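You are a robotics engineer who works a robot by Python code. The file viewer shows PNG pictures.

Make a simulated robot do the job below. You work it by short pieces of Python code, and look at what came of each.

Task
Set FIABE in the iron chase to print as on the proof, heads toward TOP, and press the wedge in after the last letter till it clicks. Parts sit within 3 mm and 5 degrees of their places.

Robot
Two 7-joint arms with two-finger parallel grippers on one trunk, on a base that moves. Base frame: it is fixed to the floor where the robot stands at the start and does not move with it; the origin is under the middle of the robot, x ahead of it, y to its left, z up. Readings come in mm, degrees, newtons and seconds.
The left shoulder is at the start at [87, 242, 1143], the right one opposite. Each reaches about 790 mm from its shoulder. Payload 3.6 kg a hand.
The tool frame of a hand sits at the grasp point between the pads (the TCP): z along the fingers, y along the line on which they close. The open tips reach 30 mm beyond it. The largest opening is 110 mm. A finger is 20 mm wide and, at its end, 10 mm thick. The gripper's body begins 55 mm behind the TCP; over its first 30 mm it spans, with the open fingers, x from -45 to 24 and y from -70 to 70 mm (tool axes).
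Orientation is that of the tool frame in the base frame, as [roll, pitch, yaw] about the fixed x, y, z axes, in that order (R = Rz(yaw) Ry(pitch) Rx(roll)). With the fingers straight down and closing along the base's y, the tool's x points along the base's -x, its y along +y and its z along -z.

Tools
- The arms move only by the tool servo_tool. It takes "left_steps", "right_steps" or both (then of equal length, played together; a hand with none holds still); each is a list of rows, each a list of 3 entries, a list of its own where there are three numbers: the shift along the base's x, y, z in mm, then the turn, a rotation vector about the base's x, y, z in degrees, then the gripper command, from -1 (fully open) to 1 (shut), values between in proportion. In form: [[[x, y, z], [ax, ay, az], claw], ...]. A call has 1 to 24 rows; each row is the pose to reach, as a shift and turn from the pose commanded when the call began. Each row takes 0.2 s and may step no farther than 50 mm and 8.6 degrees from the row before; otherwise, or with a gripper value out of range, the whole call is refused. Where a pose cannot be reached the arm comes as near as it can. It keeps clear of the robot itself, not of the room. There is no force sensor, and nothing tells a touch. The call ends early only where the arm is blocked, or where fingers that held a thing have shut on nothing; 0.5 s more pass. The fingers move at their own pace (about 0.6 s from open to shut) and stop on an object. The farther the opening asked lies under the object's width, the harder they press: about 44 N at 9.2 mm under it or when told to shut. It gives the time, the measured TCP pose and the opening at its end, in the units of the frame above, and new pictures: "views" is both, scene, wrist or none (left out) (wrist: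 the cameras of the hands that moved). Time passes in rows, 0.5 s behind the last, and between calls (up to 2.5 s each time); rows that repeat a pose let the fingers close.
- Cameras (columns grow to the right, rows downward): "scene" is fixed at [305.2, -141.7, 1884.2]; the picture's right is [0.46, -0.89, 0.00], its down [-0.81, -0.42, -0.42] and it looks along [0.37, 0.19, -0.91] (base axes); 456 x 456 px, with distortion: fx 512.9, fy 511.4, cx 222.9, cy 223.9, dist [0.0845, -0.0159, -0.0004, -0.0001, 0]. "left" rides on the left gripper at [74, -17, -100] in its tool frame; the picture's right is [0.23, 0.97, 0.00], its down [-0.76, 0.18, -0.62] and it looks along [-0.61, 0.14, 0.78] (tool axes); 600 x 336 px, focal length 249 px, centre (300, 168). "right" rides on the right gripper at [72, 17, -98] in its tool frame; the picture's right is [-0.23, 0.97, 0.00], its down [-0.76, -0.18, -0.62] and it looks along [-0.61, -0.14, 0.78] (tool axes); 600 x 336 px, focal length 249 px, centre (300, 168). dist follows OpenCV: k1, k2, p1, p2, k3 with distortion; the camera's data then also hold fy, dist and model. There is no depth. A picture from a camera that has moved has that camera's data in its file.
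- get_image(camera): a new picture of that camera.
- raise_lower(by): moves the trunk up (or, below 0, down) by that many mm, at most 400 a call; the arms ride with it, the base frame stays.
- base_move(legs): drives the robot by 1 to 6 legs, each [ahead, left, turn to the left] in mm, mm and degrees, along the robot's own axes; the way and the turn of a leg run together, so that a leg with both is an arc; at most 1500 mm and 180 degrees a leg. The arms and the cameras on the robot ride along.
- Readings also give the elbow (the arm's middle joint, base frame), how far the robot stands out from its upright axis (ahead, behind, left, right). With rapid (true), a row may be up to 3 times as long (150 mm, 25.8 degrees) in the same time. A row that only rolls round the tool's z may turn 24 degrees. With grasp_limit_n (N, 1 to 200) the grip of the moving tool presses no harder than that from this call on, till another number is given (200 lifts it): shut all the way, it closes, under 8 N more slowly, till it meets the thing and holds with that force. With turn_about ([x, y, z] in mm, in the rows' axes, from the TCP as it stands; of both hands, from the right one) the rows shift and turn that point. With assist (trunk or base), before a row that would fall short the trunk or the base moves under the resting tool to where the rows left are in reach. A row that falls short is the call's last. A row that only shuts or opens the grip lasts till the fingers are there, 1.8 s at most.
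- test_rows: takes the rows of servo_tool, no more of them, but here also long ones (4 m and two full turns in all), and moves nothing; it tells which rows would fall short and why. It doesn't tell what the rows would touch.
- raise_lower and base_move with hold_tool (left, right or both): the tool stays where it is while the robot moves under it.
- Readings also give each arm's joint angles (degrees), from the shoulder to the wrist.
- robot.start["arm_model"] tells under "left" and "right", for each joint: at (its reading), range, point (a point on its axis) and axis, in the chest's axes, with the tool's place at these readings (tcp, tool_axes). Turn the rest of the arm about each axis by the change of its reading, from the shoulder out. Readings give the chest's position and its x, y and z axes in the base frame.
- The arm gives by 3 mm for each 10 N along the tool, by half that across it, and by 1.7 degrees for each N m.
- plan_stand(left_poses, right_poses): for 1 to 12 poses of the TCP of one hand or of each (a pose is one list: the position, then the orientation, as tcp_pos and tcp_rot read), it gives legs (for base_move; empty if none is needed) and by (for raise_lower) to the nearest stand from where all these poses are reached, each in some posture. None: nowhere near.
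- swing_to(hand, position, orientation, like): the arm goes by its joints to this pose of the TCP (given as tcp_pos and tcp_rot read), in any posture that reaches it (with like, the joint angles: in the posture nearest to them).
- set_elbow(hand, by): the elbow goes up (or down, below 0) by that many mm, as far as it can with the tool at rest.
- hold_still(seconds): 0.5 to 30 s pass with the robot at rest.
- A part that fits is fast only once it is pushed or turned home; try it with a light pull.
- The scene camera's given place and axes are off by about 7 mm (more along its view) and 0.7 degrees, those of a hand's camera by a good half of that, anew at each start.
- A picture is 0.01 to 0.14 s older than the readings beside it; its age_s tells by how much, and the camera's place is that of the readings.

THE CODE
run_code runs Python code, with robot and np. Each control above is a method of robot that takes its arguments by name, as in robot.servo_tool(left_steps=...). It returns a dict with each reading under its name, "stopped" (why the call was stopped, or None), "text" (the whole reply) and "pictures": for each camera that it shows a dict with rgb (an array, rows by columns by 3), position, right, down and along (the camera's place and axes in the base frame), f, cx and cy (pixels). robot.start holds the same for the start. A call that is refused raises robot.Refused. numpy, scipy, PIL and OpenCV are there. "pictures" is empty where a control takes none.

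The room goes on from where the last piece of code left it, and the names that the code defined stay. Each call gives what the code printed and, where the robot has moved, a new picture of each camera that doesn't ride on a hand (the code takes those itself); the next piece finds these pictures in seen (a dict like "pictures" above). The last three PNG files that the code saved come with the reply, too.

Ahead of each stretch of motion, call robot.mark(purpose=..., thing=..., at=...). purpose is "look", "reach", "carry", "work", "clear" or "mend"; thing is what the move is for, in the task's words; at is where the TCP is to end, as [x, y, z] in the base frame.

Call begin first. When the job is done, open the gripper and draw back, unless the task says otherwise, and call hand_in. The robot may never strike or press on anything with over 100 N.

Request:
begin()

```text
The code runs in /workdir/runs/start0.
clock: 0.0
left_tcp_pos: [391.9, 126.4, 1127.1]
left_tcp_rot: [180.0, 0.1, -180.0]
left_gripper_width: 109.8
left_joint angles: [137.2, 36.2, -97.7, 115.5, 158.2, -110.3, 113.3]
left_elbow: [306.1, 403.5, 1299.1]
right_tcp_pos: [347.7, -221.8, 1150.6]
right_tcp_rot: [180.0, 0.1, -180.0]
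right_gripper_width: 110.1
right_joint angles: [127.3, 54.7, -77.4, 125.4, -108.1, 137.1, -154.0]
right_elbow: [264.0, -480.6, 1238.9]
trunk travel left (down, up): [-259.0, 504.0]
robot x, y, heading: [1.7, -0.5, -0.0]
stands out: [449.0, 270.0, 466.0, 547.0]
chest position: [67.1, -0.3, 1145.2]
chest axes: [[0.9824, 0.0, -0.1867], [0.0, 1.0, 0.0001], [0.1867, 0.0, 0.9824]]
at 0 s; pictures: scene
```

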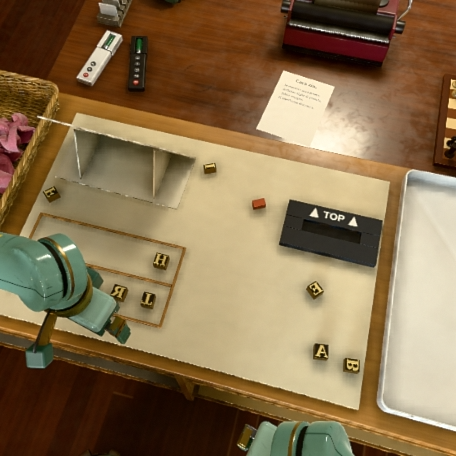

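```python
from PIL import Image
import cv2
print(robot.start.keys())
print(robot.start['text'])
print(robot.start['arm_model'])
def sv(p,name,s=2,crop=None):
    im=Image.fromarray(p['rgb'])
    if crop: im=im.crop(crop)
    im=im.resize((im.width*s,im.height*s),Image.LANCZOS); im.save(name)
P={}
for c in ['scene','left','right']:
    r=robot.get_image(camera=c); P[c]=r['pictures'][c]
    print({k:v for k,v in P[c].items() if k!='rgb'})
    sv(P[c],c+'.png',3 if c=='scene' else 2)
```

```text
dict_keys(['stopped', 'text', 'clock', 'left_tcp_pos', 'left_tcp_rot', 'left_gripper_width', 'left_joint angles', 'left_elbow', 'right_tcp_pos', 'right_tcp_rot', 'right_gripper_width', 'right_joint angles', 'right_elbow', 'trunk travel left (down, up)', 'robot x, y, heading', 'stands out', 'chest position', 'chest axes', 'pictures', 'arm_model'])
clock: 0.0
left_tcp_pos: [391.9, 126.4, 1127.1]
left_tcp_rot: [180.0, 0.1, -180.0]
left_gripper_width: 109.8
left_joint angles: [137.2, 36.2, -97.7, 115.5, 158.2, -110.3, 113.3]
left_elbow: [306.1, 403.5, 1299.1]
right_tcp_pos: [347.7, -221.8, 1150.6]
right_tcp_rot: [180.0, 0.1, -180.0]
right_gripper_width: 110.1
right_joint angles: [127.3, 54.7, -77.4, 125.4, -108.1, 137.1, -154.0]
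right_elbow: [264.0, -480.6, 1238.9]
trunk travel left (down, up): [-259.0, 504.0]
robot x, y, heading: [1.7, -0.5, -0.0]
stands out: [449.0, 270.0, 466.0, 547.0]
chest position: [67.1, -0.3, 1145.2]
chest axes: [[0.9824, 0.0, -0.1867], [0.0, 1.0, 0.0001], [0.1867, 0.0, 0.9824]]
{'left': {'at': [137.24, 36.18, -97.65, 115.49, 158.18, -110.34, 113.25], 'range': [[-66.0, 170.0], [-23.0, 147.0], [-147.0, 147.0], [2.0, 144.0], [-164.0, 164.0], [-164.0, 164.0], [-172.0, 172.0]], 'point': [[19.4, 173.7, 0.2], [19.4, 241.8, 0.2], [70.6, 297.0, 55.7], [204.7, 402.6, 195.1], [244.7, 318.1, 219.6], [286.0, 127.0, 229.7], [296.3, 127.0, 175.6]], 'axis': [[0.0, -1.0, 0.0], [-0.7346, 0.0, 0.6785], [-0.5477, -0.5903, -0.5929], [0.6747, 0.1074, -0.7302], [-0.2109, 0.9762, -0.0512], [-0.8755, 0.3412, 0.3422], [-0.1872, 0.0004, 0.9823]], 'slides': [False, False, False, False, False, False, False], 'tcp': [321.6, 126.9, 43.0], 'tool_axes': [[-0.9823, -0.0011, -0.1872], [-0.001, 1.0, -0.0006], [0.1872, -0.0004, -0.9823]]}, 'right': {'at': [127.26, 54.67, -77.44, 125.41, -108.14, 137.06, -154.03], 'range': [[-66.0, 170.0], [-23.0, 147.0], [-147.0, 147.0], [2.0, 144.0], [-164.0, 164.0], [-164.0, 164.0], [-172.0, 172.0]], 'point': [[19.4, -173.6, 0.2], [19.4, -241.7, 0.2], [62.4, -318.0, 33.0], [177.5, -479.7, 128.6], [210.1, -403.6, 178.5], [237.9, -220.9, 243.4], [248.2, -221.0, 189.3]], 'axis': [[0.0, -1.0, 0.0], [0.6059, 0.0, -0.7956], [0.46, -0.8158, 0.3504], [-0.7325, -0.1257, 0.6691], [0.1424, 0.9328, 0.3311], [-0.2791, 0.7784, -0.5623], [0.1868, -0.0001, -0.9824]], 'slides': [False, False, False, False, False, False, False], 'tcp': [273.4, -221.0, 56.7], 'tool_axes': [[-0.9824, -0.0001, -0.1868], [-0.0001, 1.0, -0.0001], [0.1868, -0.0001, -0.9824]]}}
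{'position': array([ 305.2, -141.7, 1884.2]), 'right': array([ 0.4648, -0.8854,  0.    ]), 'down': array([-0.8054, -0.4227, -0.4156]), 'along': array([ 0.368 ,  0.1931, -0.9096]), 'f': 512.9, 'cx': 222.9, 'cy': 223.9, 'fy': 511.4, 'dist': array([ 0.0845, -0.0159, -0.0004, -0.0001,  0.    ]), 'model': 'radial', 'age_s': 0.03}
{'position': array([ 318.9,  108.8, 1228.9]), 'right': array([-2.272e-01,  9.738e-01,  1.000e-04]), 'down': array([0.7608, 0.1776, 0.6241]), 'along': array([ 0.6078,  0.1418, -0.7813]), 'f': 248.9, 'cx': 300.0, 'cy': 168.0, 'age_s': 0.033}
{'position': array([ 276. , -202.6, 1248.2]), 'right': array([2.280e-01, 9.737e-01, 2.000e-04]), 'down': array([ 0.761 , -0.1783,  0.6238]), 'along': array([ 0.6074, -0.142 , -0.7816]), 'f': 248.9, 'cx': 300.0, 'cy': 168.0, 'age_s': 0.03}
at 0 s; pictures: scene.png, left.png, right.png
```

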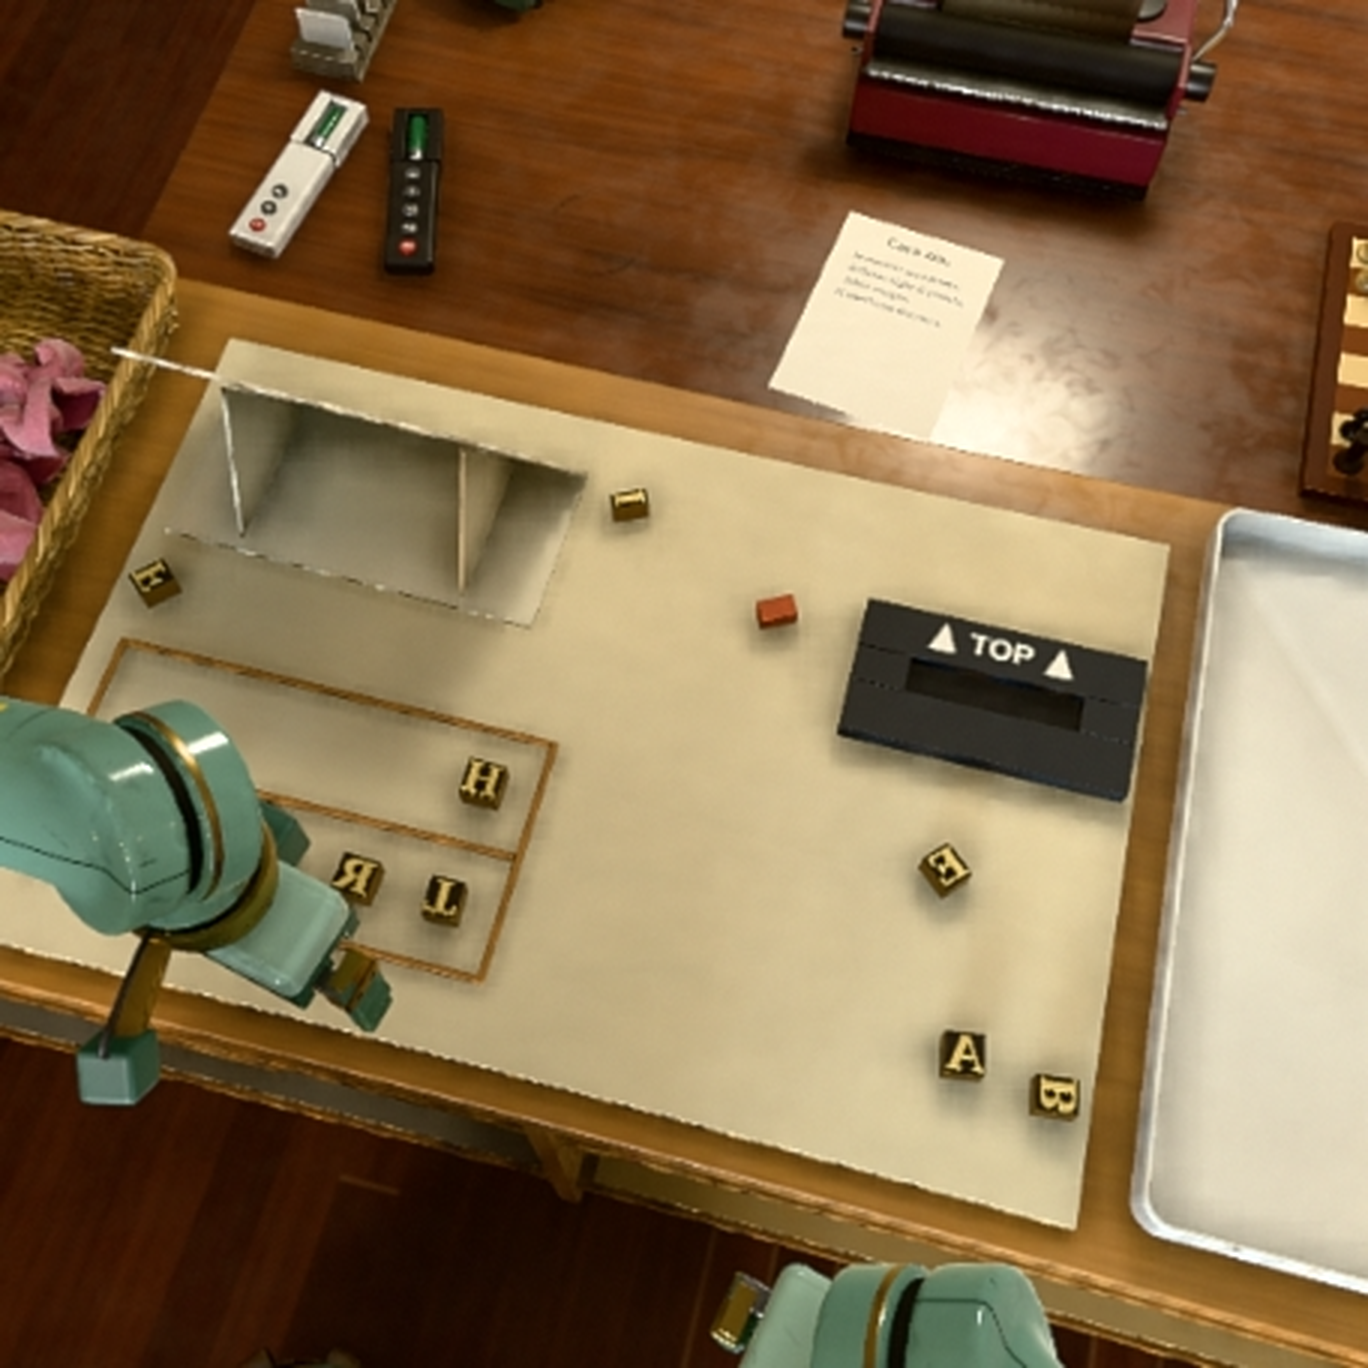

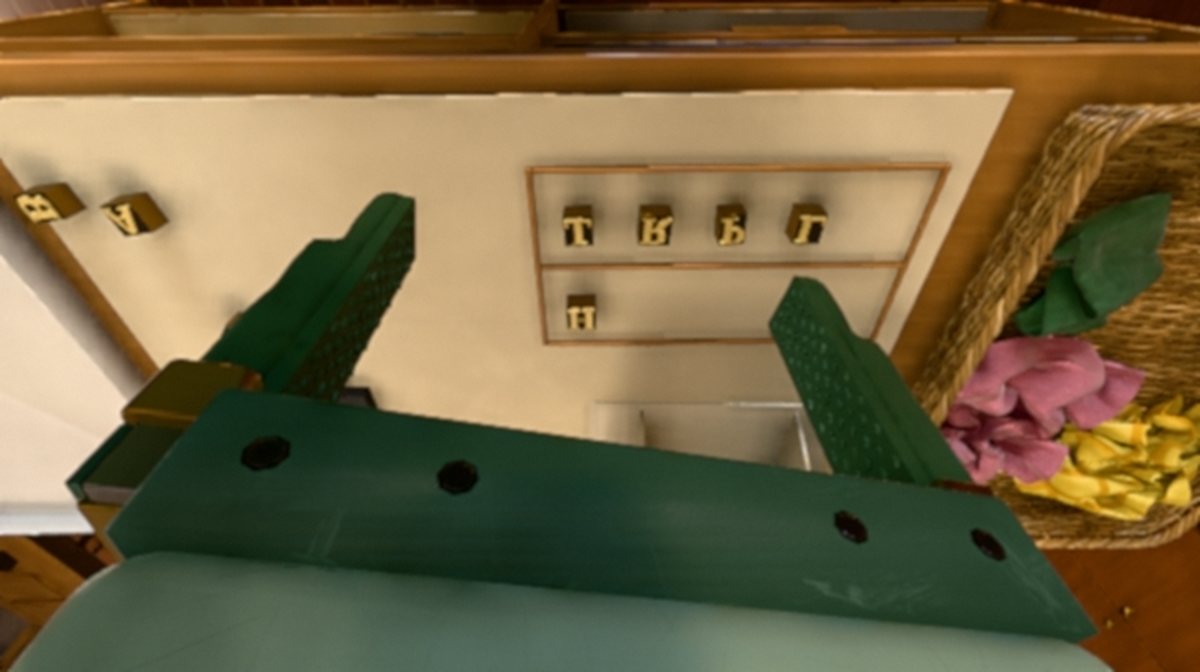

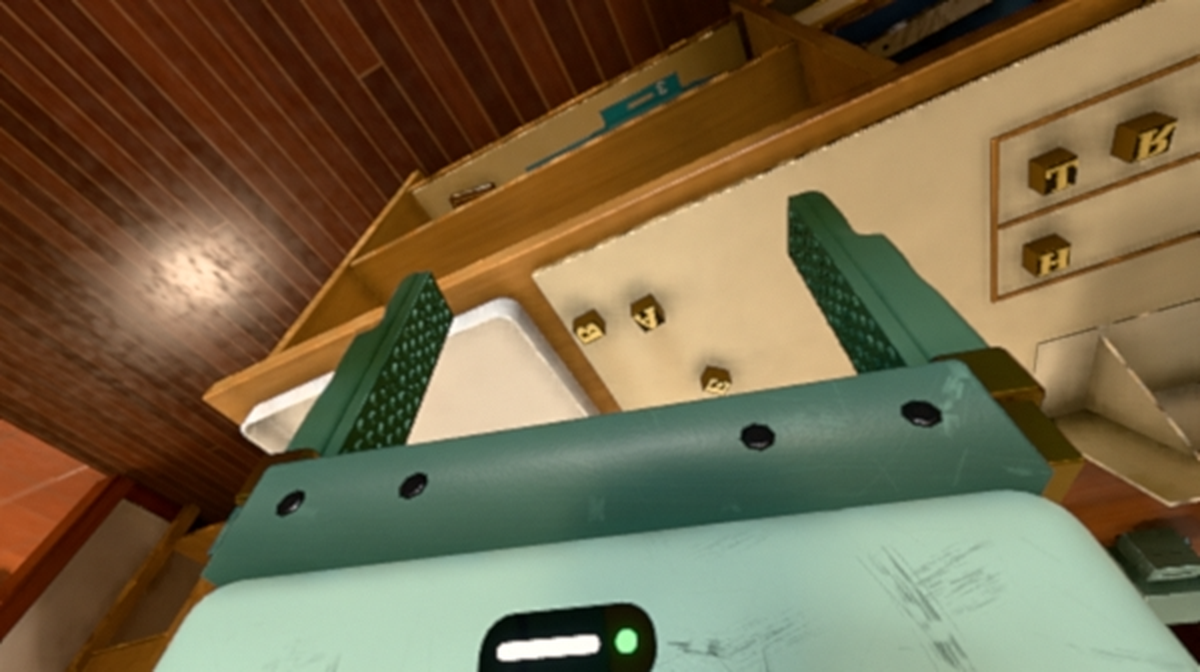

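```python
from scipy.spatial.transform import Rotation as Rot
def ray(p,u,v):
    if 'dist' in p:
        K=np.array([[p['f'],0,p['cx']],[0,p['fy'],p['cy']],[0,0,1]])
        x,y=cv2.undistortPoints(np.array([[[u,v]]],float),K,np.array(p['dist']))[0,0]
    else:
        x=(u-p['cx'])/p['f']; y=(v-p['cy'])/p['f']
    d=p['along']+x*p['right']+y*p['down']
    return np.array(p['position'],float),d/np.linalg.norm(d)
def onz(p,u,v,z):
    o,d=ray(p,u,v); return o+d*(z-o[2])/d[2]
def proj(p,X):
    X=np.atleast_2d(np.array(X,float))-p['position']
    z=X@p['along']; x=X@p['right']/z; y=X@p['down']/z
    if 'dist' in p:
        k1,k2,p1,p2,k3=p['dist']; r2=x*x+y*y; s=1+k1*r2+k2*r2*r2+k3*r2**3
        x,y=x*s+2*p1*x*y+p2*(r2+2*x*x), y*s+p1*(r2+2*y*y)+2*p2*x*y
    return np.stack([p['cx']+p['f']*x,p['cy']+p.get('fy',p['f'])*y],-1)
def tri(obs):
    A=np.zeros((3,3));b=np.zeros(3);R=[]
    for p,u,v in obs:
        o,d=ray(p,u,v);M=np.eye(3)-np.outer(d,d);A+=M;b+=M@o;R.append((o,M))
    X=np.linalg.solve(A,b)
    return X.round(1),[round(float(np.linalg.norm(M@(X-o))),1) for o,M in R]
def s3(u,v): return (P['scene'],(u+.5)/3-.5,(v+.5)/3-.5)
def l2(u,v): return (P['left'],(u+.5)/2-.5,(v+.5)/2-.5)
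def r2(u,v): return (P['right'],(u+.5)/2-.5,(v+.5)/2-.5)
print('mat corner',tri([s3(1076,1228),r2(532,272)]))
print('case c1',tri([s3(483,979),l2(529,170),r2(995,140)]))
print('case c2',tri([s3(555,744),l2(545,343),r2(995,299)]))
print('H',tri([s3(482,779),l2(581,318),r2(1053,263)]))
print('T',tri([s3(441,897),l2(578,232),r2(1060,178)]))
print('A',tri([s3(964,1053),l2(120,218),r2(648,319)]))
print('B',tri([s3(1057,1094),l2(36,207),r2(587,333)]))
print('E',tri([s3(945,865),r2(717,385)]))
# average several scene pics
def avg(cam,n=6):
    ps=[robot.get_image(camera=cam)['pictures'][cam] for i in range(n)]
    q=dict(ps[0]); q['rgb']=np.mean([p['rgb'] for p in ps],0).round().astype(np.uint8); return q
S0=avg('scene')
sv(S0,'a.png',8,(240,180,400,310))
sv(S0,'b.png',6,(20,100,240,230))
sv(S0,'c.png',12,(295,270,375,385))
```

```text
mat corner (array([ 506.7, -326.9,  830.6]), [1.9, 1.9])
case c1 (array([471.6,  85.3, 830.5]), [5.8, 2.5, 4.2])
case c2 (array([644.7, 126.5, 831.1]), [5.1, 3.9, 4.4])
H (array([592.8, 153.6, 850.3]), [7.2, 2.5, 6.3])
T (array([506.2, 133.8, 849.8]), [8.4, 2.9, 6.6])
A (array([ 568.2, -221.9,  862.2]), [2.3, 4.6, 2.7])
B (array([ 573.3, -284.2,  860.3]), [2.7, 5.4, 2.9])
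E (array([ 682.9, -162.6,  848.7]), [2.1, 2.1])
at 0 s; pictures: a.png, b.png, c.png
```

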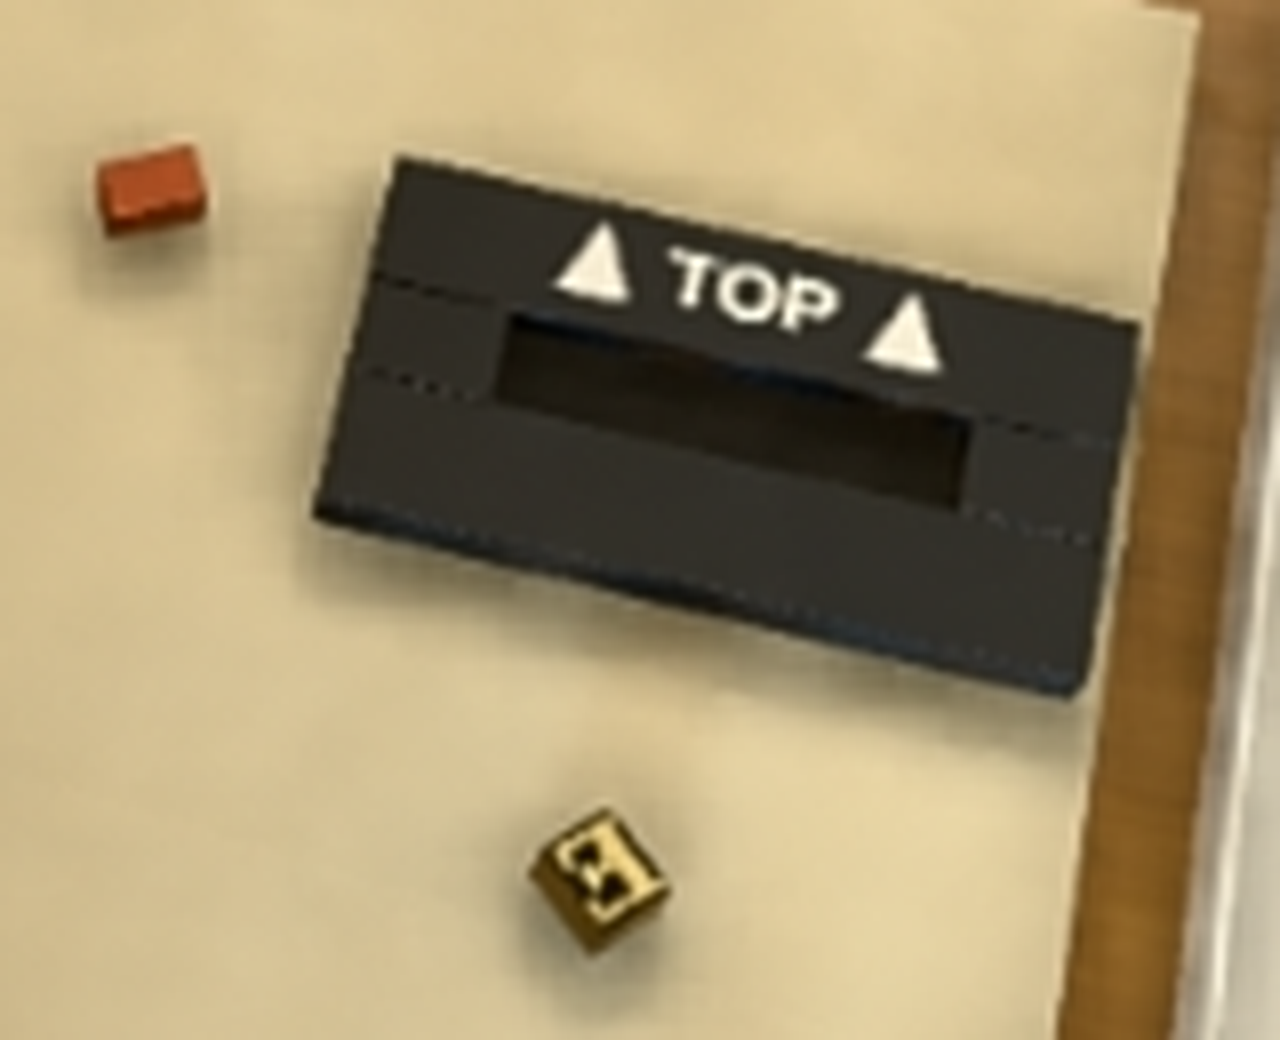

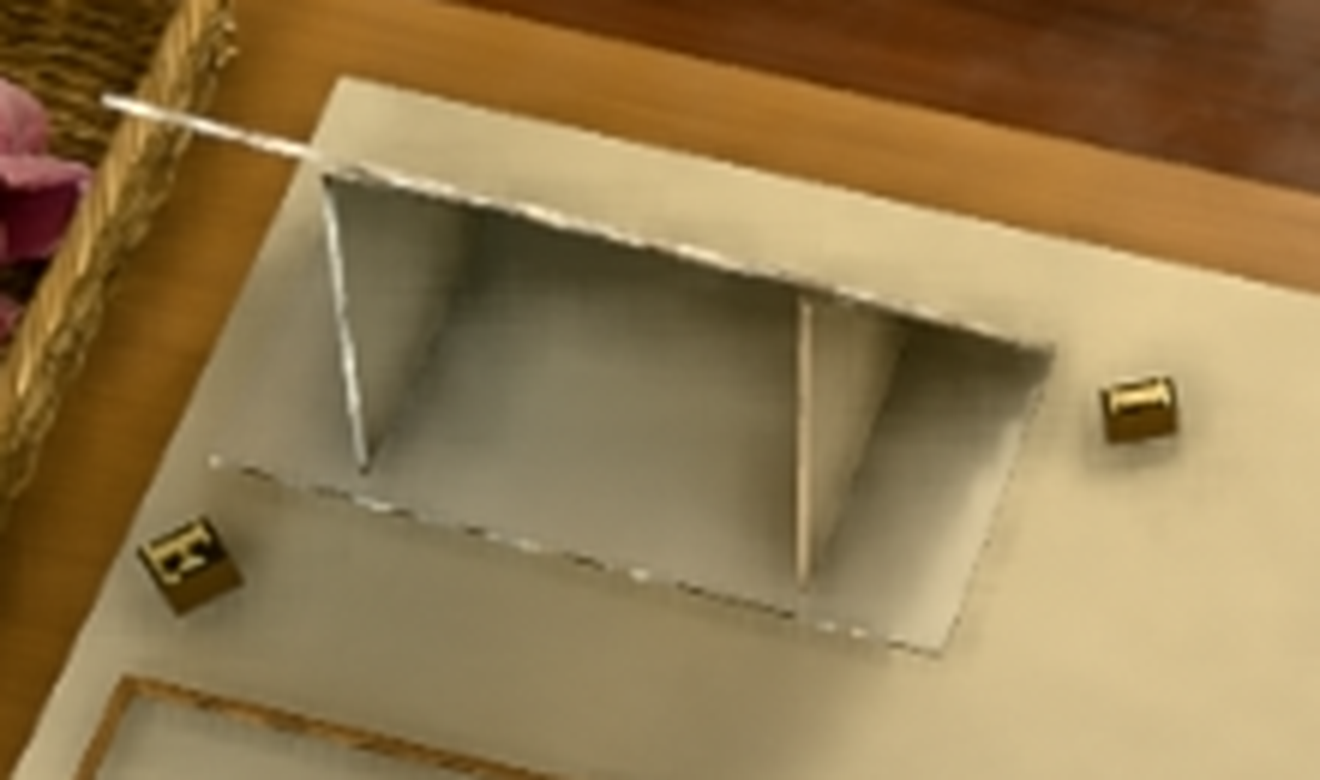

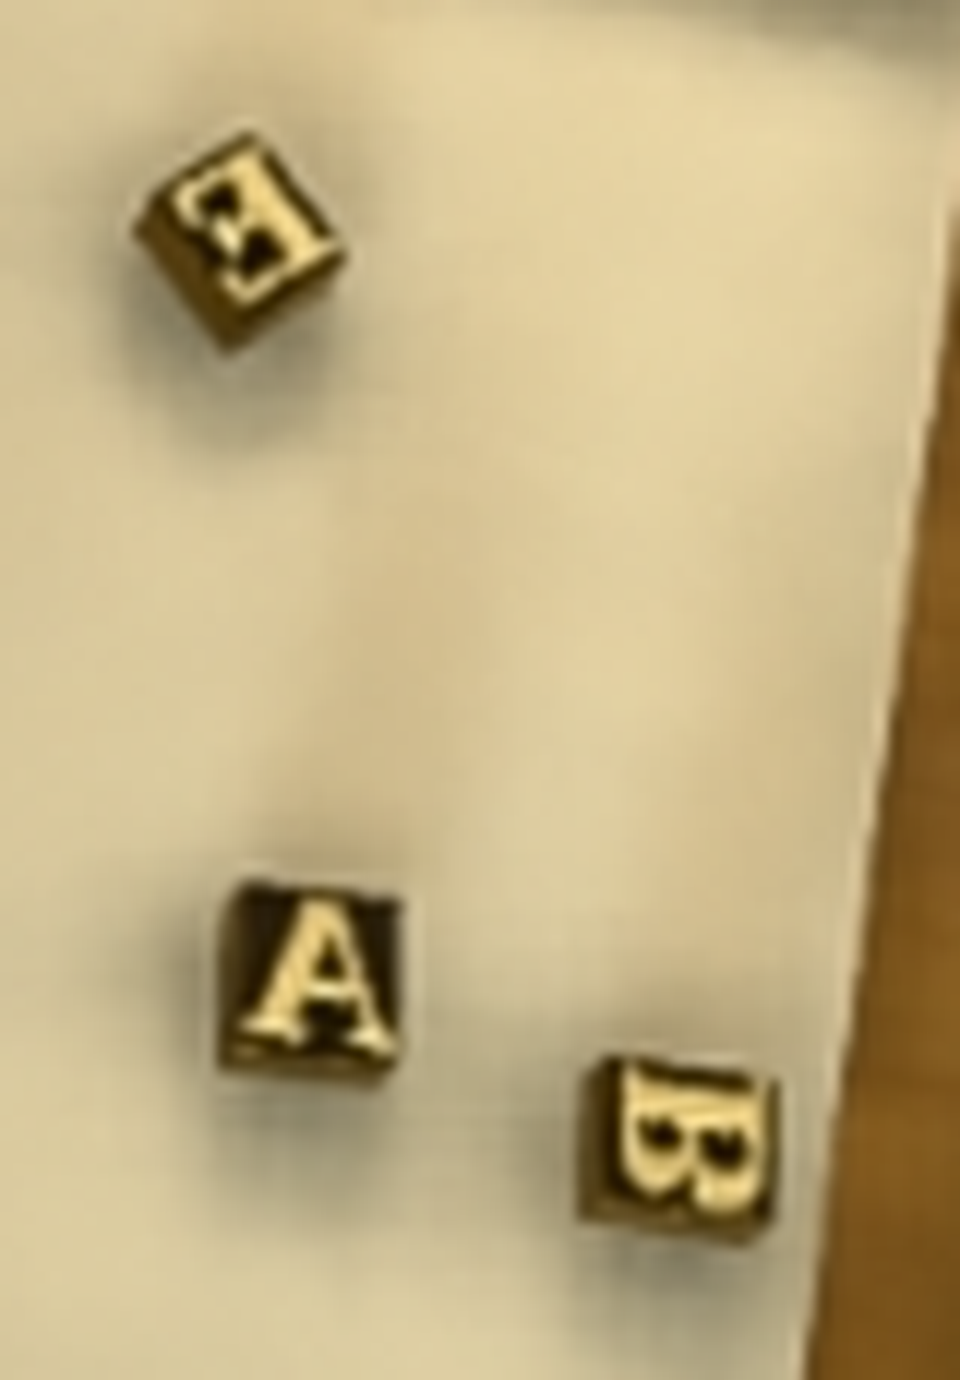

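```python
def ortho(p,z,x0,x1,y0,y1,s=2,name=None,grid=50,interp=cv2.INTER_CUBIC):
    # picture up = +x, left = +y
    xs=x1-(np.arange(int((x1-x0)*s))+.5)/s; ys=y1-(np.arange(int((y1-y0)*s))+.5)/s
    X,Y=np.meshgrid(xs,ys,indexing='ij')
    uv=proj(p,np.stack([X.ravel(),Y.ravel(),np.full(X.size,z)],-1)).reshape(X.shape+(2,)).astype(np.float32)
    im=cv2.remap(p['rgb'],uv[...,0],uv[...,1],interp)
    if grid:
        im=im.copy()
        for x in np.arange(np.ceil(x0/grid)*grid,x1,grid):
            r=int((x1-x)*s); cv2.line(im,(0,r),(12,r),(0,255,255),1); cv2.putText(im,str(int(x)),(14,r+4),0,.4,(0,255,255),1)
            for y in np.arange(np.ceil(y0/grid)*grid,y1,grid):
                cv2.circle(im,(int((y1-y)*s),r),1,(0,255,255),-1)
        for y in np.arange(np.ceil(y0/grid)*grid,y1,grid):
            c=int((y1-y)*s); cv2.line(im,(c,0),(c,12),(0,255,255),1); cv2.putText(im,str(int(y)),(c-12,24),0,.4,(0,255,255),1)
    if name: Image.fromarray(im).save(name)
    return im
ortho(S0,853,400,1000,-400,520,1.5,'a.png')
def ca(u,v): return (S0,240+(u+.5)/8-.5,180+(v+.5)/8-.5)
def cb(u,v): return (S0,20+(u+.5)/6-.5,100+(v+.5)/6-.5)
def cc(u,v): return (S0,295+(u+.5)/12-.5,270+(v+.5)/12-.5)
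for n,q in [('slot',[(512,313),(972,420),(960,513),(493,398)]),('chase',[(396,155),(1141,324),(1087,680),(312,503)])]:
    print(n,[onz(*ca(*a),845).round(1) for a in q])
print('wedge',onz(*ca(152,182),850))
print('E',onz(*ca(608,866),853),'A',onz(*cc(318,972),853),'B',onz(*cc(690,1138),853),'I',onz(*cb(1140,397),853),'F',onz(*cb(180,553),853))
print('stand',[onz(*cb(*a),830).round(0) for a in [(212,460),(940,657),(1056,348)]])
for z in [900,950,980,1000]: print(onz(*cb(104,100),z))
print('mat',[onz(*s3(*a),830).round(0) for a in [(1076,1228),(1169,547),(231,339)]])
L0=avg('left');R0=avg('right')
sv(R0,'b.png',6,(440,40,600,300))
sv(L0,'c.png',6,(250,70,480,250))
```

```text
slot [array([820.7, -74.6, 845. ]), array([ 849.3, -199.2,  845. ]), array([ 821.8, -206.5,  845. ]), array([794.4, -80.6, 845. ])]
chase [array([851. , -25.2, 845. ]), array([ 898.1, -229.5,  845. ]), array([ 792.2, -253.7,  845. ]), array([742.6, -49.8, 845. ])]
wedge [808.6687234   31.50834021 850.        ]
E [ 682.09937569 -161.94960221  853.        ] A [ 568.48466745 -222.12406644  853.        ] B [ 572.32754492 -285.21804634  853.        ] I [840.18037652 174.04466477 853.        ] F [611.56967383 460.05511703 853.        ]
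stand [array([658., 487., 830.]), array([715., 194., 830.]), array([856., 222., 830.])]
[746.1997431 572.3262463 900.       ]
[723.79577323 536.0517977  950.        ]
[710.3533913  514.28712854 980.        ]
[ 701.39180335  499.7773491  1000.        ]
mat [array([ 506., -329.,  830.]), array([1007., -211.,  830.]), array([832., 544., 830.])]
at 0 s; pictures: a.png, b.png, c.png
```

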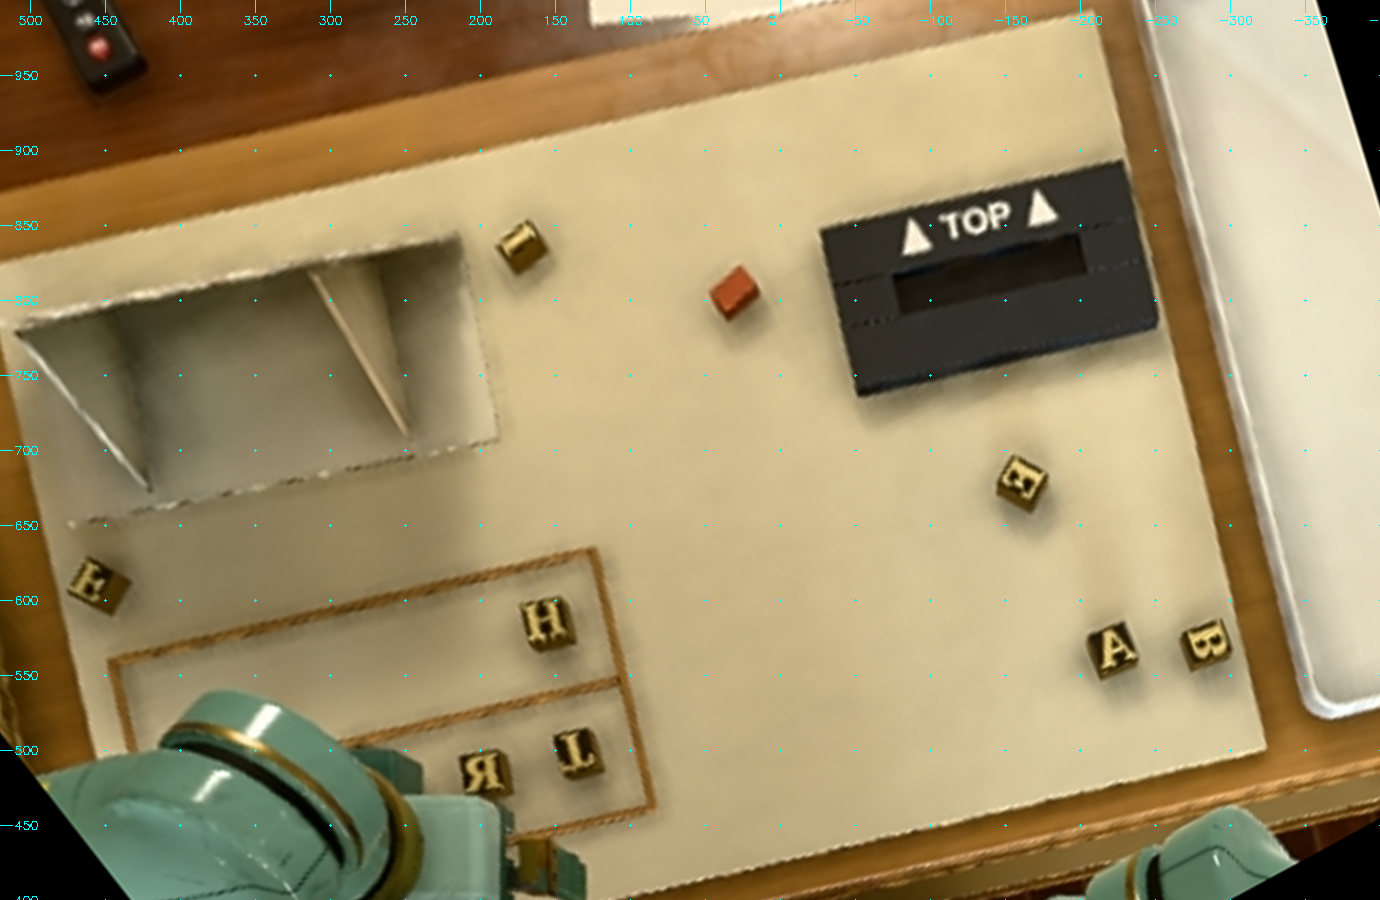

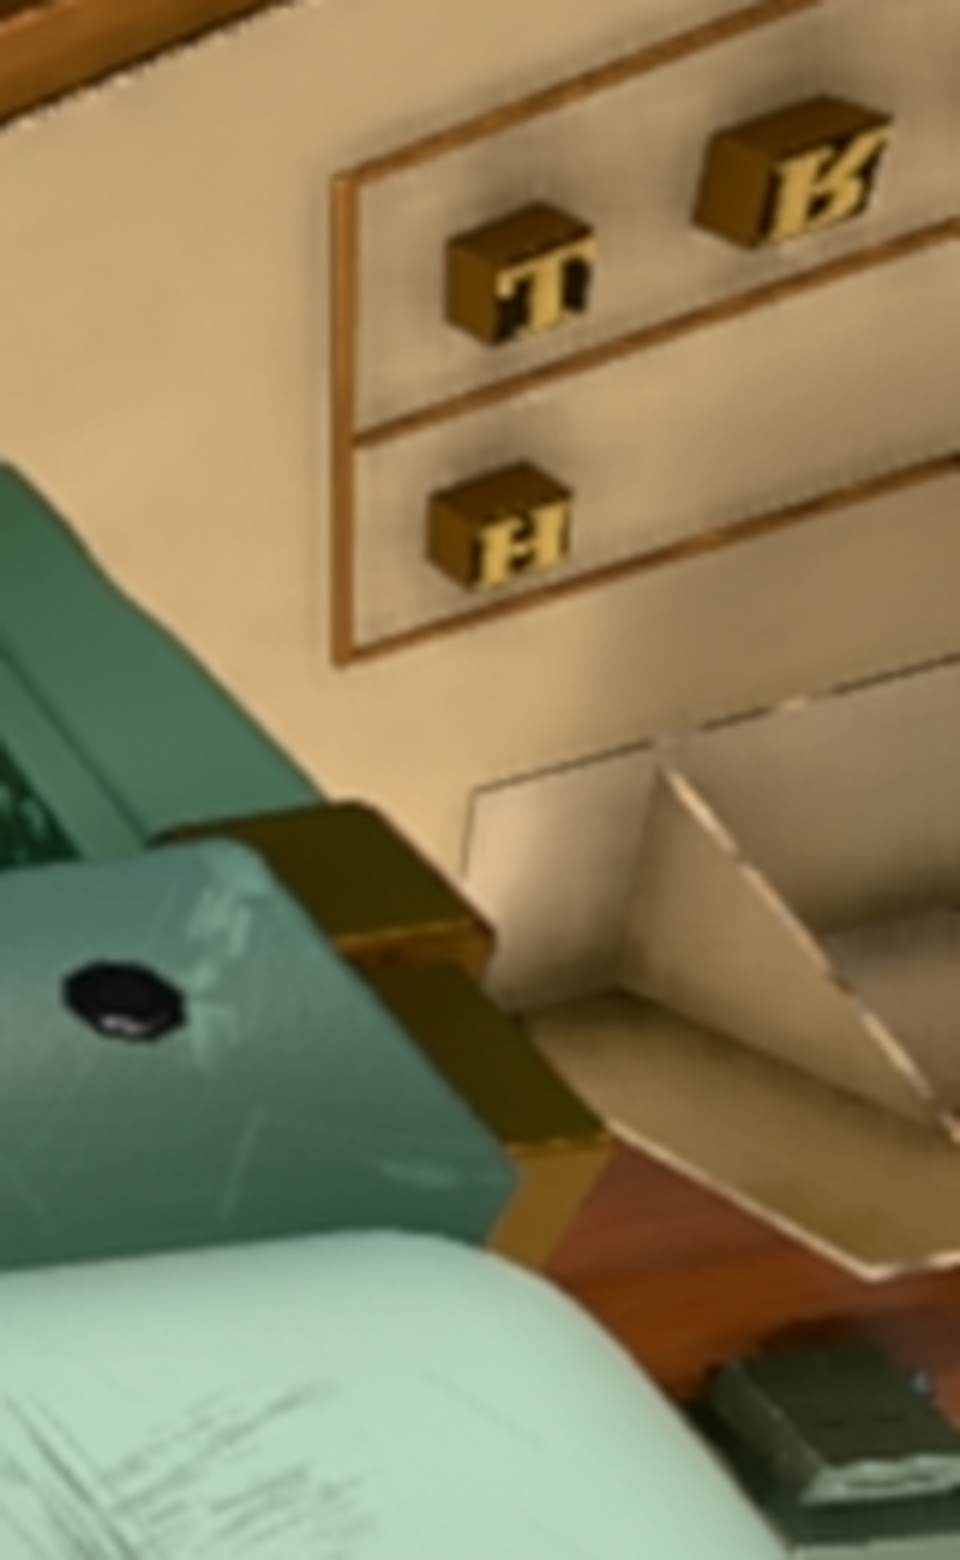

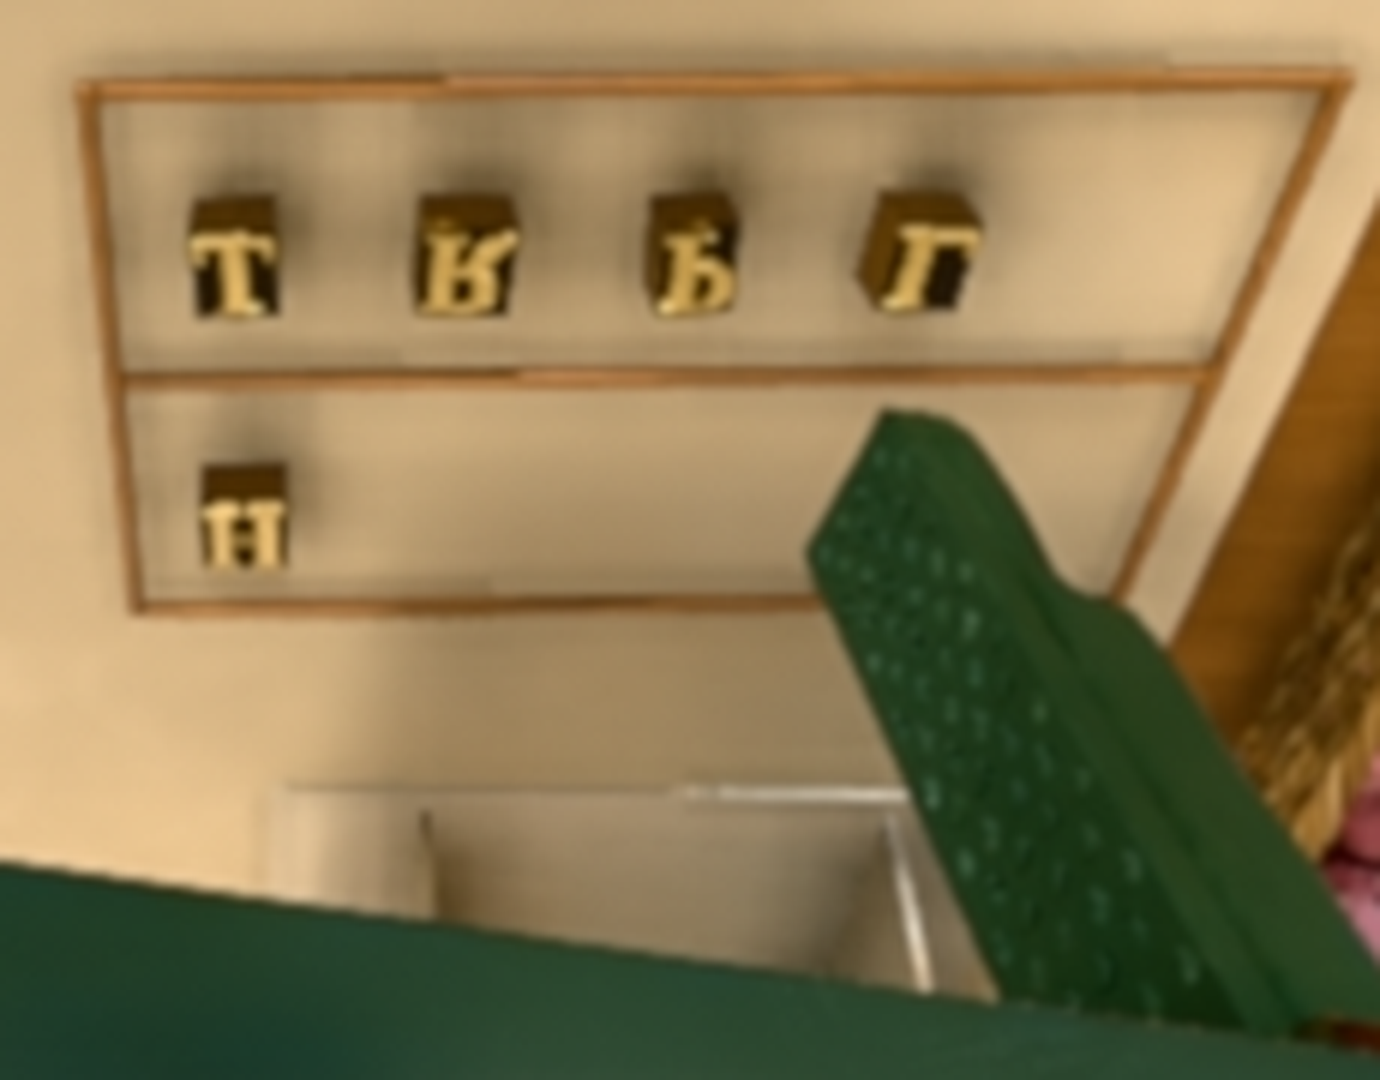

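```python
print('edge scene',[onz(*s3(*a),828).round(0) for a in [(0,980),(600,1135),(1200,1290),(1360,1335)]])
print('edge left',[onz(*l2(*a),828).round(0) for a in [(20,55),(600,52),(1180,45)]])
print('edge right',[onz(*r2(*a),828).round(0) for a in [(205,399),(600,220),(1100,20)]])
for z in [0,100,200,300]: print(onz(*s3(300,1352),z).round(0))
# card plane
b0=onz(*cb(1056,348),831); b1=onz(*cb(104,100),831); n=np.cross(b1-b0,S0['position']-b0); n/=np.linalg.norm(n)
o,d=ray(R0,440+868/6-.5,40+1276/6-.5); t=((b0-o)@n)/(d@n); print('card top right',o+t*d,n,b0)
def show(r): print(r['text'])
for lp,rp in [([[611,460,875,180,0,-150]],None),([[830,-190,880,180,0,103]],None),(None,[[830,-190,880,180,0,103]]),([[611,460,875,180,0,-150],[830,-190,880,180,0,103]],None),([[840,174,875,180,0,127]],[[830,-190,880,180,0,103],[570,-285,875,180,0,-150]])]:
    kw={}
    if lp: kw['left_poses']=lp
    if rp: kw['right_poses']=rp
    try: show(robot.plan_stand(**kw))
    except Exception as e: print(e)
sv(S0,'a.png',4,(0,300,456,456))
```

```text
edge scene [array([317., 379., 828.]), array([414., -33., 828.]), array([ 509., -410.,  828.]), array([ 532., -503.,  828.])]
edge left [array([ 475., -278.,  828.]), array([380., 123., 828.]), array([283., 518., 828.])]
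edge right [array([ 588., -763.,  828.]), array([ 470., -248.,  828.]), array([402., 136., 828.])]
[147. 235.   0.]
[156. 215. 100.]
[164. 195. 200.]
[172. 175. 300.]
card top right [ 761.04439825  189.46142806 1002.26736056] [0.84894506 0.16685815 0.50144854] [855.96870248 221.20245187 831.        ]
legs: [[75.0, 75.0, 0.0]]
by: 0.0
legs: [[225.0, -300.0, 0.0], [0.0, 0.0, -15.0]]
by: 0.0
legs: [[150.0, 0.0, 0.0], [0.0, 0.0, 30.0]]
by: -100.0
legs: [[150.0, -75.0, 0.0], [0.0, 0.0, -30.0]]
by: -200.0
legs: [[150.0, -150.0, 0.0]]
by: -200.0
at 0 s; pictures: scene, a.png
```

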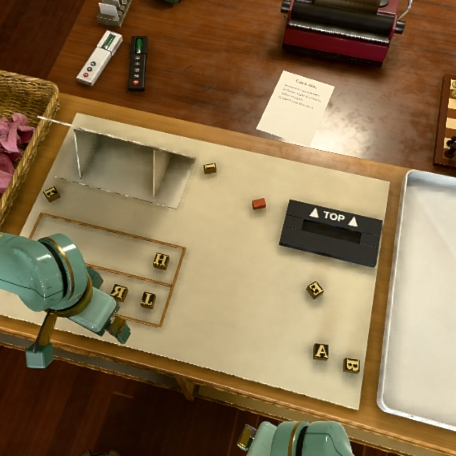

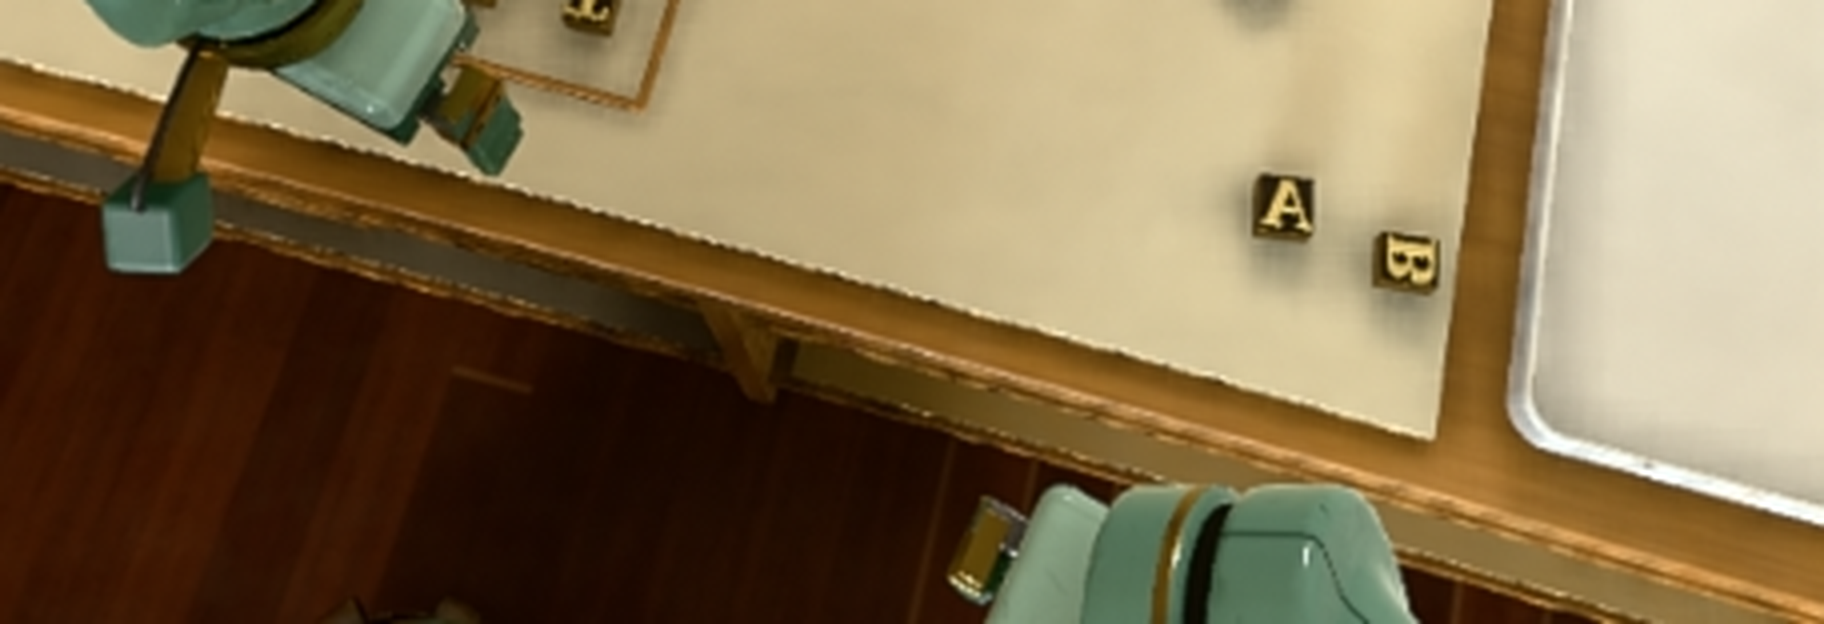

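```python
AM=robot.start['arm_model']
def fk(side,q,chest=None):
    m=AM[side]; T=np.eye(4); pts=[]
    for i in range(7):
        a=np.array(m['axis'][i]); a=a/np.linalg.norm(a); p=np.array(m['point'][i])
        pts.append(T[:3,:3]@p+T[:3,3])
        R=Rot.from_rotvec(a*np.radians(q[i]-m['at'][i])).as_matrix()
        Ti=np.eye(4);Ti[:3,:3]=R;Ti[:3,3]=p-R@p; T=T@Ti
    pos=T[:3,:3]@np.array(m['tcp'])+T[:3,3]; R=T[:3,:3]@np.array(m['tool_axes']).T
    pts=np.array(pts)
    if chest is not None:
        c,C=chest; return c+C@pos,C@R,c+pts@C.T
    return pos,R,pts
def chest_of(r): return np.array(r['chest position']),np.array(r['chest axes']).T
st=robot.start
print(fk('left',st['left_joint angles'],chest_of(st)))
p0=np.array(st['left_tcp_pos'])
for x in [600,660,680,700,720,740,760,780,800,830,860]:
    d=np.array([x,242,875])-p0
    r=robot.test_rows(left_steps=[[d.tolist(),[0,0,0],0]]); print(x,r['text'])
print(r)
```

```text
(array([ 390.97683153,  126.70150395, 1126.97527606]), array([[-9.99957528e-01, -2.86575236e-03, -1.30053201e-03],
       [-2.87036180e-03,  9.99996406e-01, -5.81313022e-04],
       [ 1.30146910e-03, -4.79767467e-04, -9.99961013e-01]]), array([[  86.1959    ,  173.4       , 1141.79187   ],
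       [  86.1959    ,  241.5       , 1141.79868   ],
       [ 146.87250822,  296.72635443, 1186.71454596],
       [ 304.70014133,  402.39661845, 1298.48161717],
       [ 348.63734606,  317.91340565, 1314.98181272],
       [ 391.20431919,  126.83592232, 1317.03576787],
       [ 391.12284524,  126.82592805, 1261.96497502]]))
600 every row is in reach
660 every row is in reach
680 every row is in reach
700 left hand would fall short: row 1 (row 1: the arm is stretched; short by 18.0 mm and 0.0 degrees; the last pose is in reach with the trunk moved by -150.0 mm; with assist the robot looks for a place from which the rows are in reach)
720 left hand would fall short: row 1 (row 1: the arm is stretched; short by 42.0 mm and 0.0 degrees; the last pose is in reach with the trunk moved by -100.0 mm; with assist the robot looks for a place from which the rows are in reach)
740 left hand would fall short: row 1 (row 1: the arm is stretched; short by 66.0 mm and 0.0 degrees; the last pose is in reach with the trunk moved by -150.0 mm; with assist the robot looks for a place from which the rows are in reach)
760 left hand would fall short: row 1 (row 1: the arm is stretched; short by 89.0 mm and 0.0 degrees; the last pose is in reach with the trunk moved by -200.0 mm; with assist the robot looks for a place from which the rows are in reach)
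780 left hand would fall short: row 1 (row 1: the arm is stretched; short by 112.0 mm and 0.0 degrees; no clear posture reaches the last pose from here; it does with the base 100.0 mm ahead and 0.0 to the left and the trunk moved by -150.0; with assist the robot looks for a place from which the rows are in reach)
800 left hand would fall short: row 1 (row 1: the arm is stretched; short by 134.0 mm and 0.0 degrees; no clear posture reaches the last pose from here; it does with the base 100.0 mm ahead and 0.0 to the left and the trunk moved by -150.0; with assist the robot looks for a place from which the rows are in reach)
830 left hand would fall short: row 1 (row 1: the arm is stretched; short by 166.0 mm and 0.0 degrees; no clear posture reaches the last pose from here; it does with the base 200.0 mm ahead and 0.0 to the left; with assist the robot looks for a place from which the rows are in reach)
860 left hand would fall short: row 1 (row 1: the arm is stretched; short by 199.0 mm and 0.0 degrees; no clear posture reaches the last pose from here; it does with the base 200.0 mm ahead and 0.0 to the left and the trunk moved by -150.0; with assist the robot looks for a place from which the rows are in reach)
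{'stopped': None, 'text': 'left hand would fall short: row 1 (row 1: the arm is stretched; short by 199.0 mm and 0.0 degrees; no clear posture reaches the last pose from here; it does with the base 200.0 mm ahead and 0.0 to the left and the trunk moved by -150.0; with assist the robot looks for a place from which the rows are in reach)', 'left hand would fall short': 'row 1 (row 1: the arm is stretched; short by 199.0 mm and 0.0 degrees; no clear posture reaches the last pose from here; it does with the base 200.0 mm ahead and 0.0 to the left and the trunk moved by -150.0; with assist the robot looks for a place from which the rows are in reach)', 'pictures': {}}
at 0 s; pictures: scene
```

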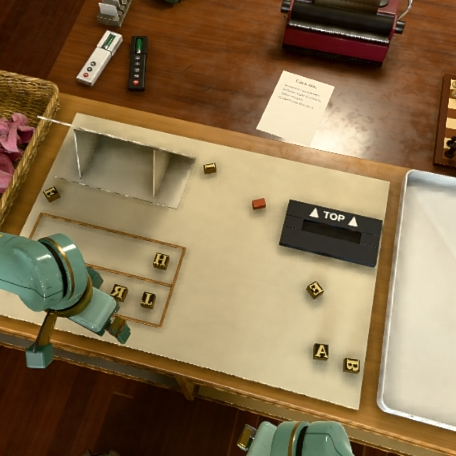

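```python
ims=[]
C={'F':(611.6,460),'I':(840,174),'A':(568.5,-222),'B':(572.3,-285),'E':(682,-162),'W':(808.7,31.5)}
for k,(x,y) in C.items(): ims.append(ortho(S0,853,x-28,x+28,y-28,y+28,8,None,0)[:440,:440])
Image.fromarray(np.vstack([np.hstack(ims[:3]),np.hstack(ims[3:])])).save('a.png')
def gam(p,g=0.5):
    q=dict(p); q['rgb']=(255*(p['rgb']/255.)**g).astype(np.uint8); return q
sv(gam(S0),'b.png',12,(272,192,390,272))
# basket rim: line seen in the scene and the left camera
def plane(a,b):
    o,d1=ray(*a);o,d2=ray(*b);n=np.cross(d1,d2);return o,n/np.linalg.norm(n)
o,n=plane(l2(1070,120),l2(930,385))
for a in [s3(160,280),s3(0,620)]:
    oo,d=ray(*a); print('rim',(oo+d*((o-oo)@n)/(d@n)).round(0))
print('leg',onz(*s3(575,1200),0))
# gripper outline in the scene picture
im=Image.fromarray(gam(S0,.7)['rgb']).crop((0,220,160,456)).resize((960,1416),Image.LANCZOS); im=np.array(im)
def Rm(rpy): return Rot.from_euler('xyz',rpy,degrees=True).as_matrix()
R=Rm(st['left_tcp_rot'])
for z in [-55,-85,-130]:
    pts=np.array([[-45,-70,z],[24,-70,z],[24,70,z],[-45,70,z]])@R.T+p0
    uv=((proj(S0,pts)+.5-[0,220])*6).astype(np.int32); cv2.polylines(im,[uv],True,(255,0,0),1)
for z in [30,0,-55,-85,-130,-190]:
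    uv=((proj(S0,R@[0,0,z]+p0)+.5-[0,220])*6).astype(int)[0]; cv2.circle(im,tuple(map(int,uv)),3,(255,255,0),-1)
Image.fromarray(im).save('c.png')
```

```text
rim [873. 655. 795.]
rim [547. 582. 780.]
leg [422.53990531  43.19999044   0.        ]
at 0 s; pictures: a.png, b.png, c.png
```

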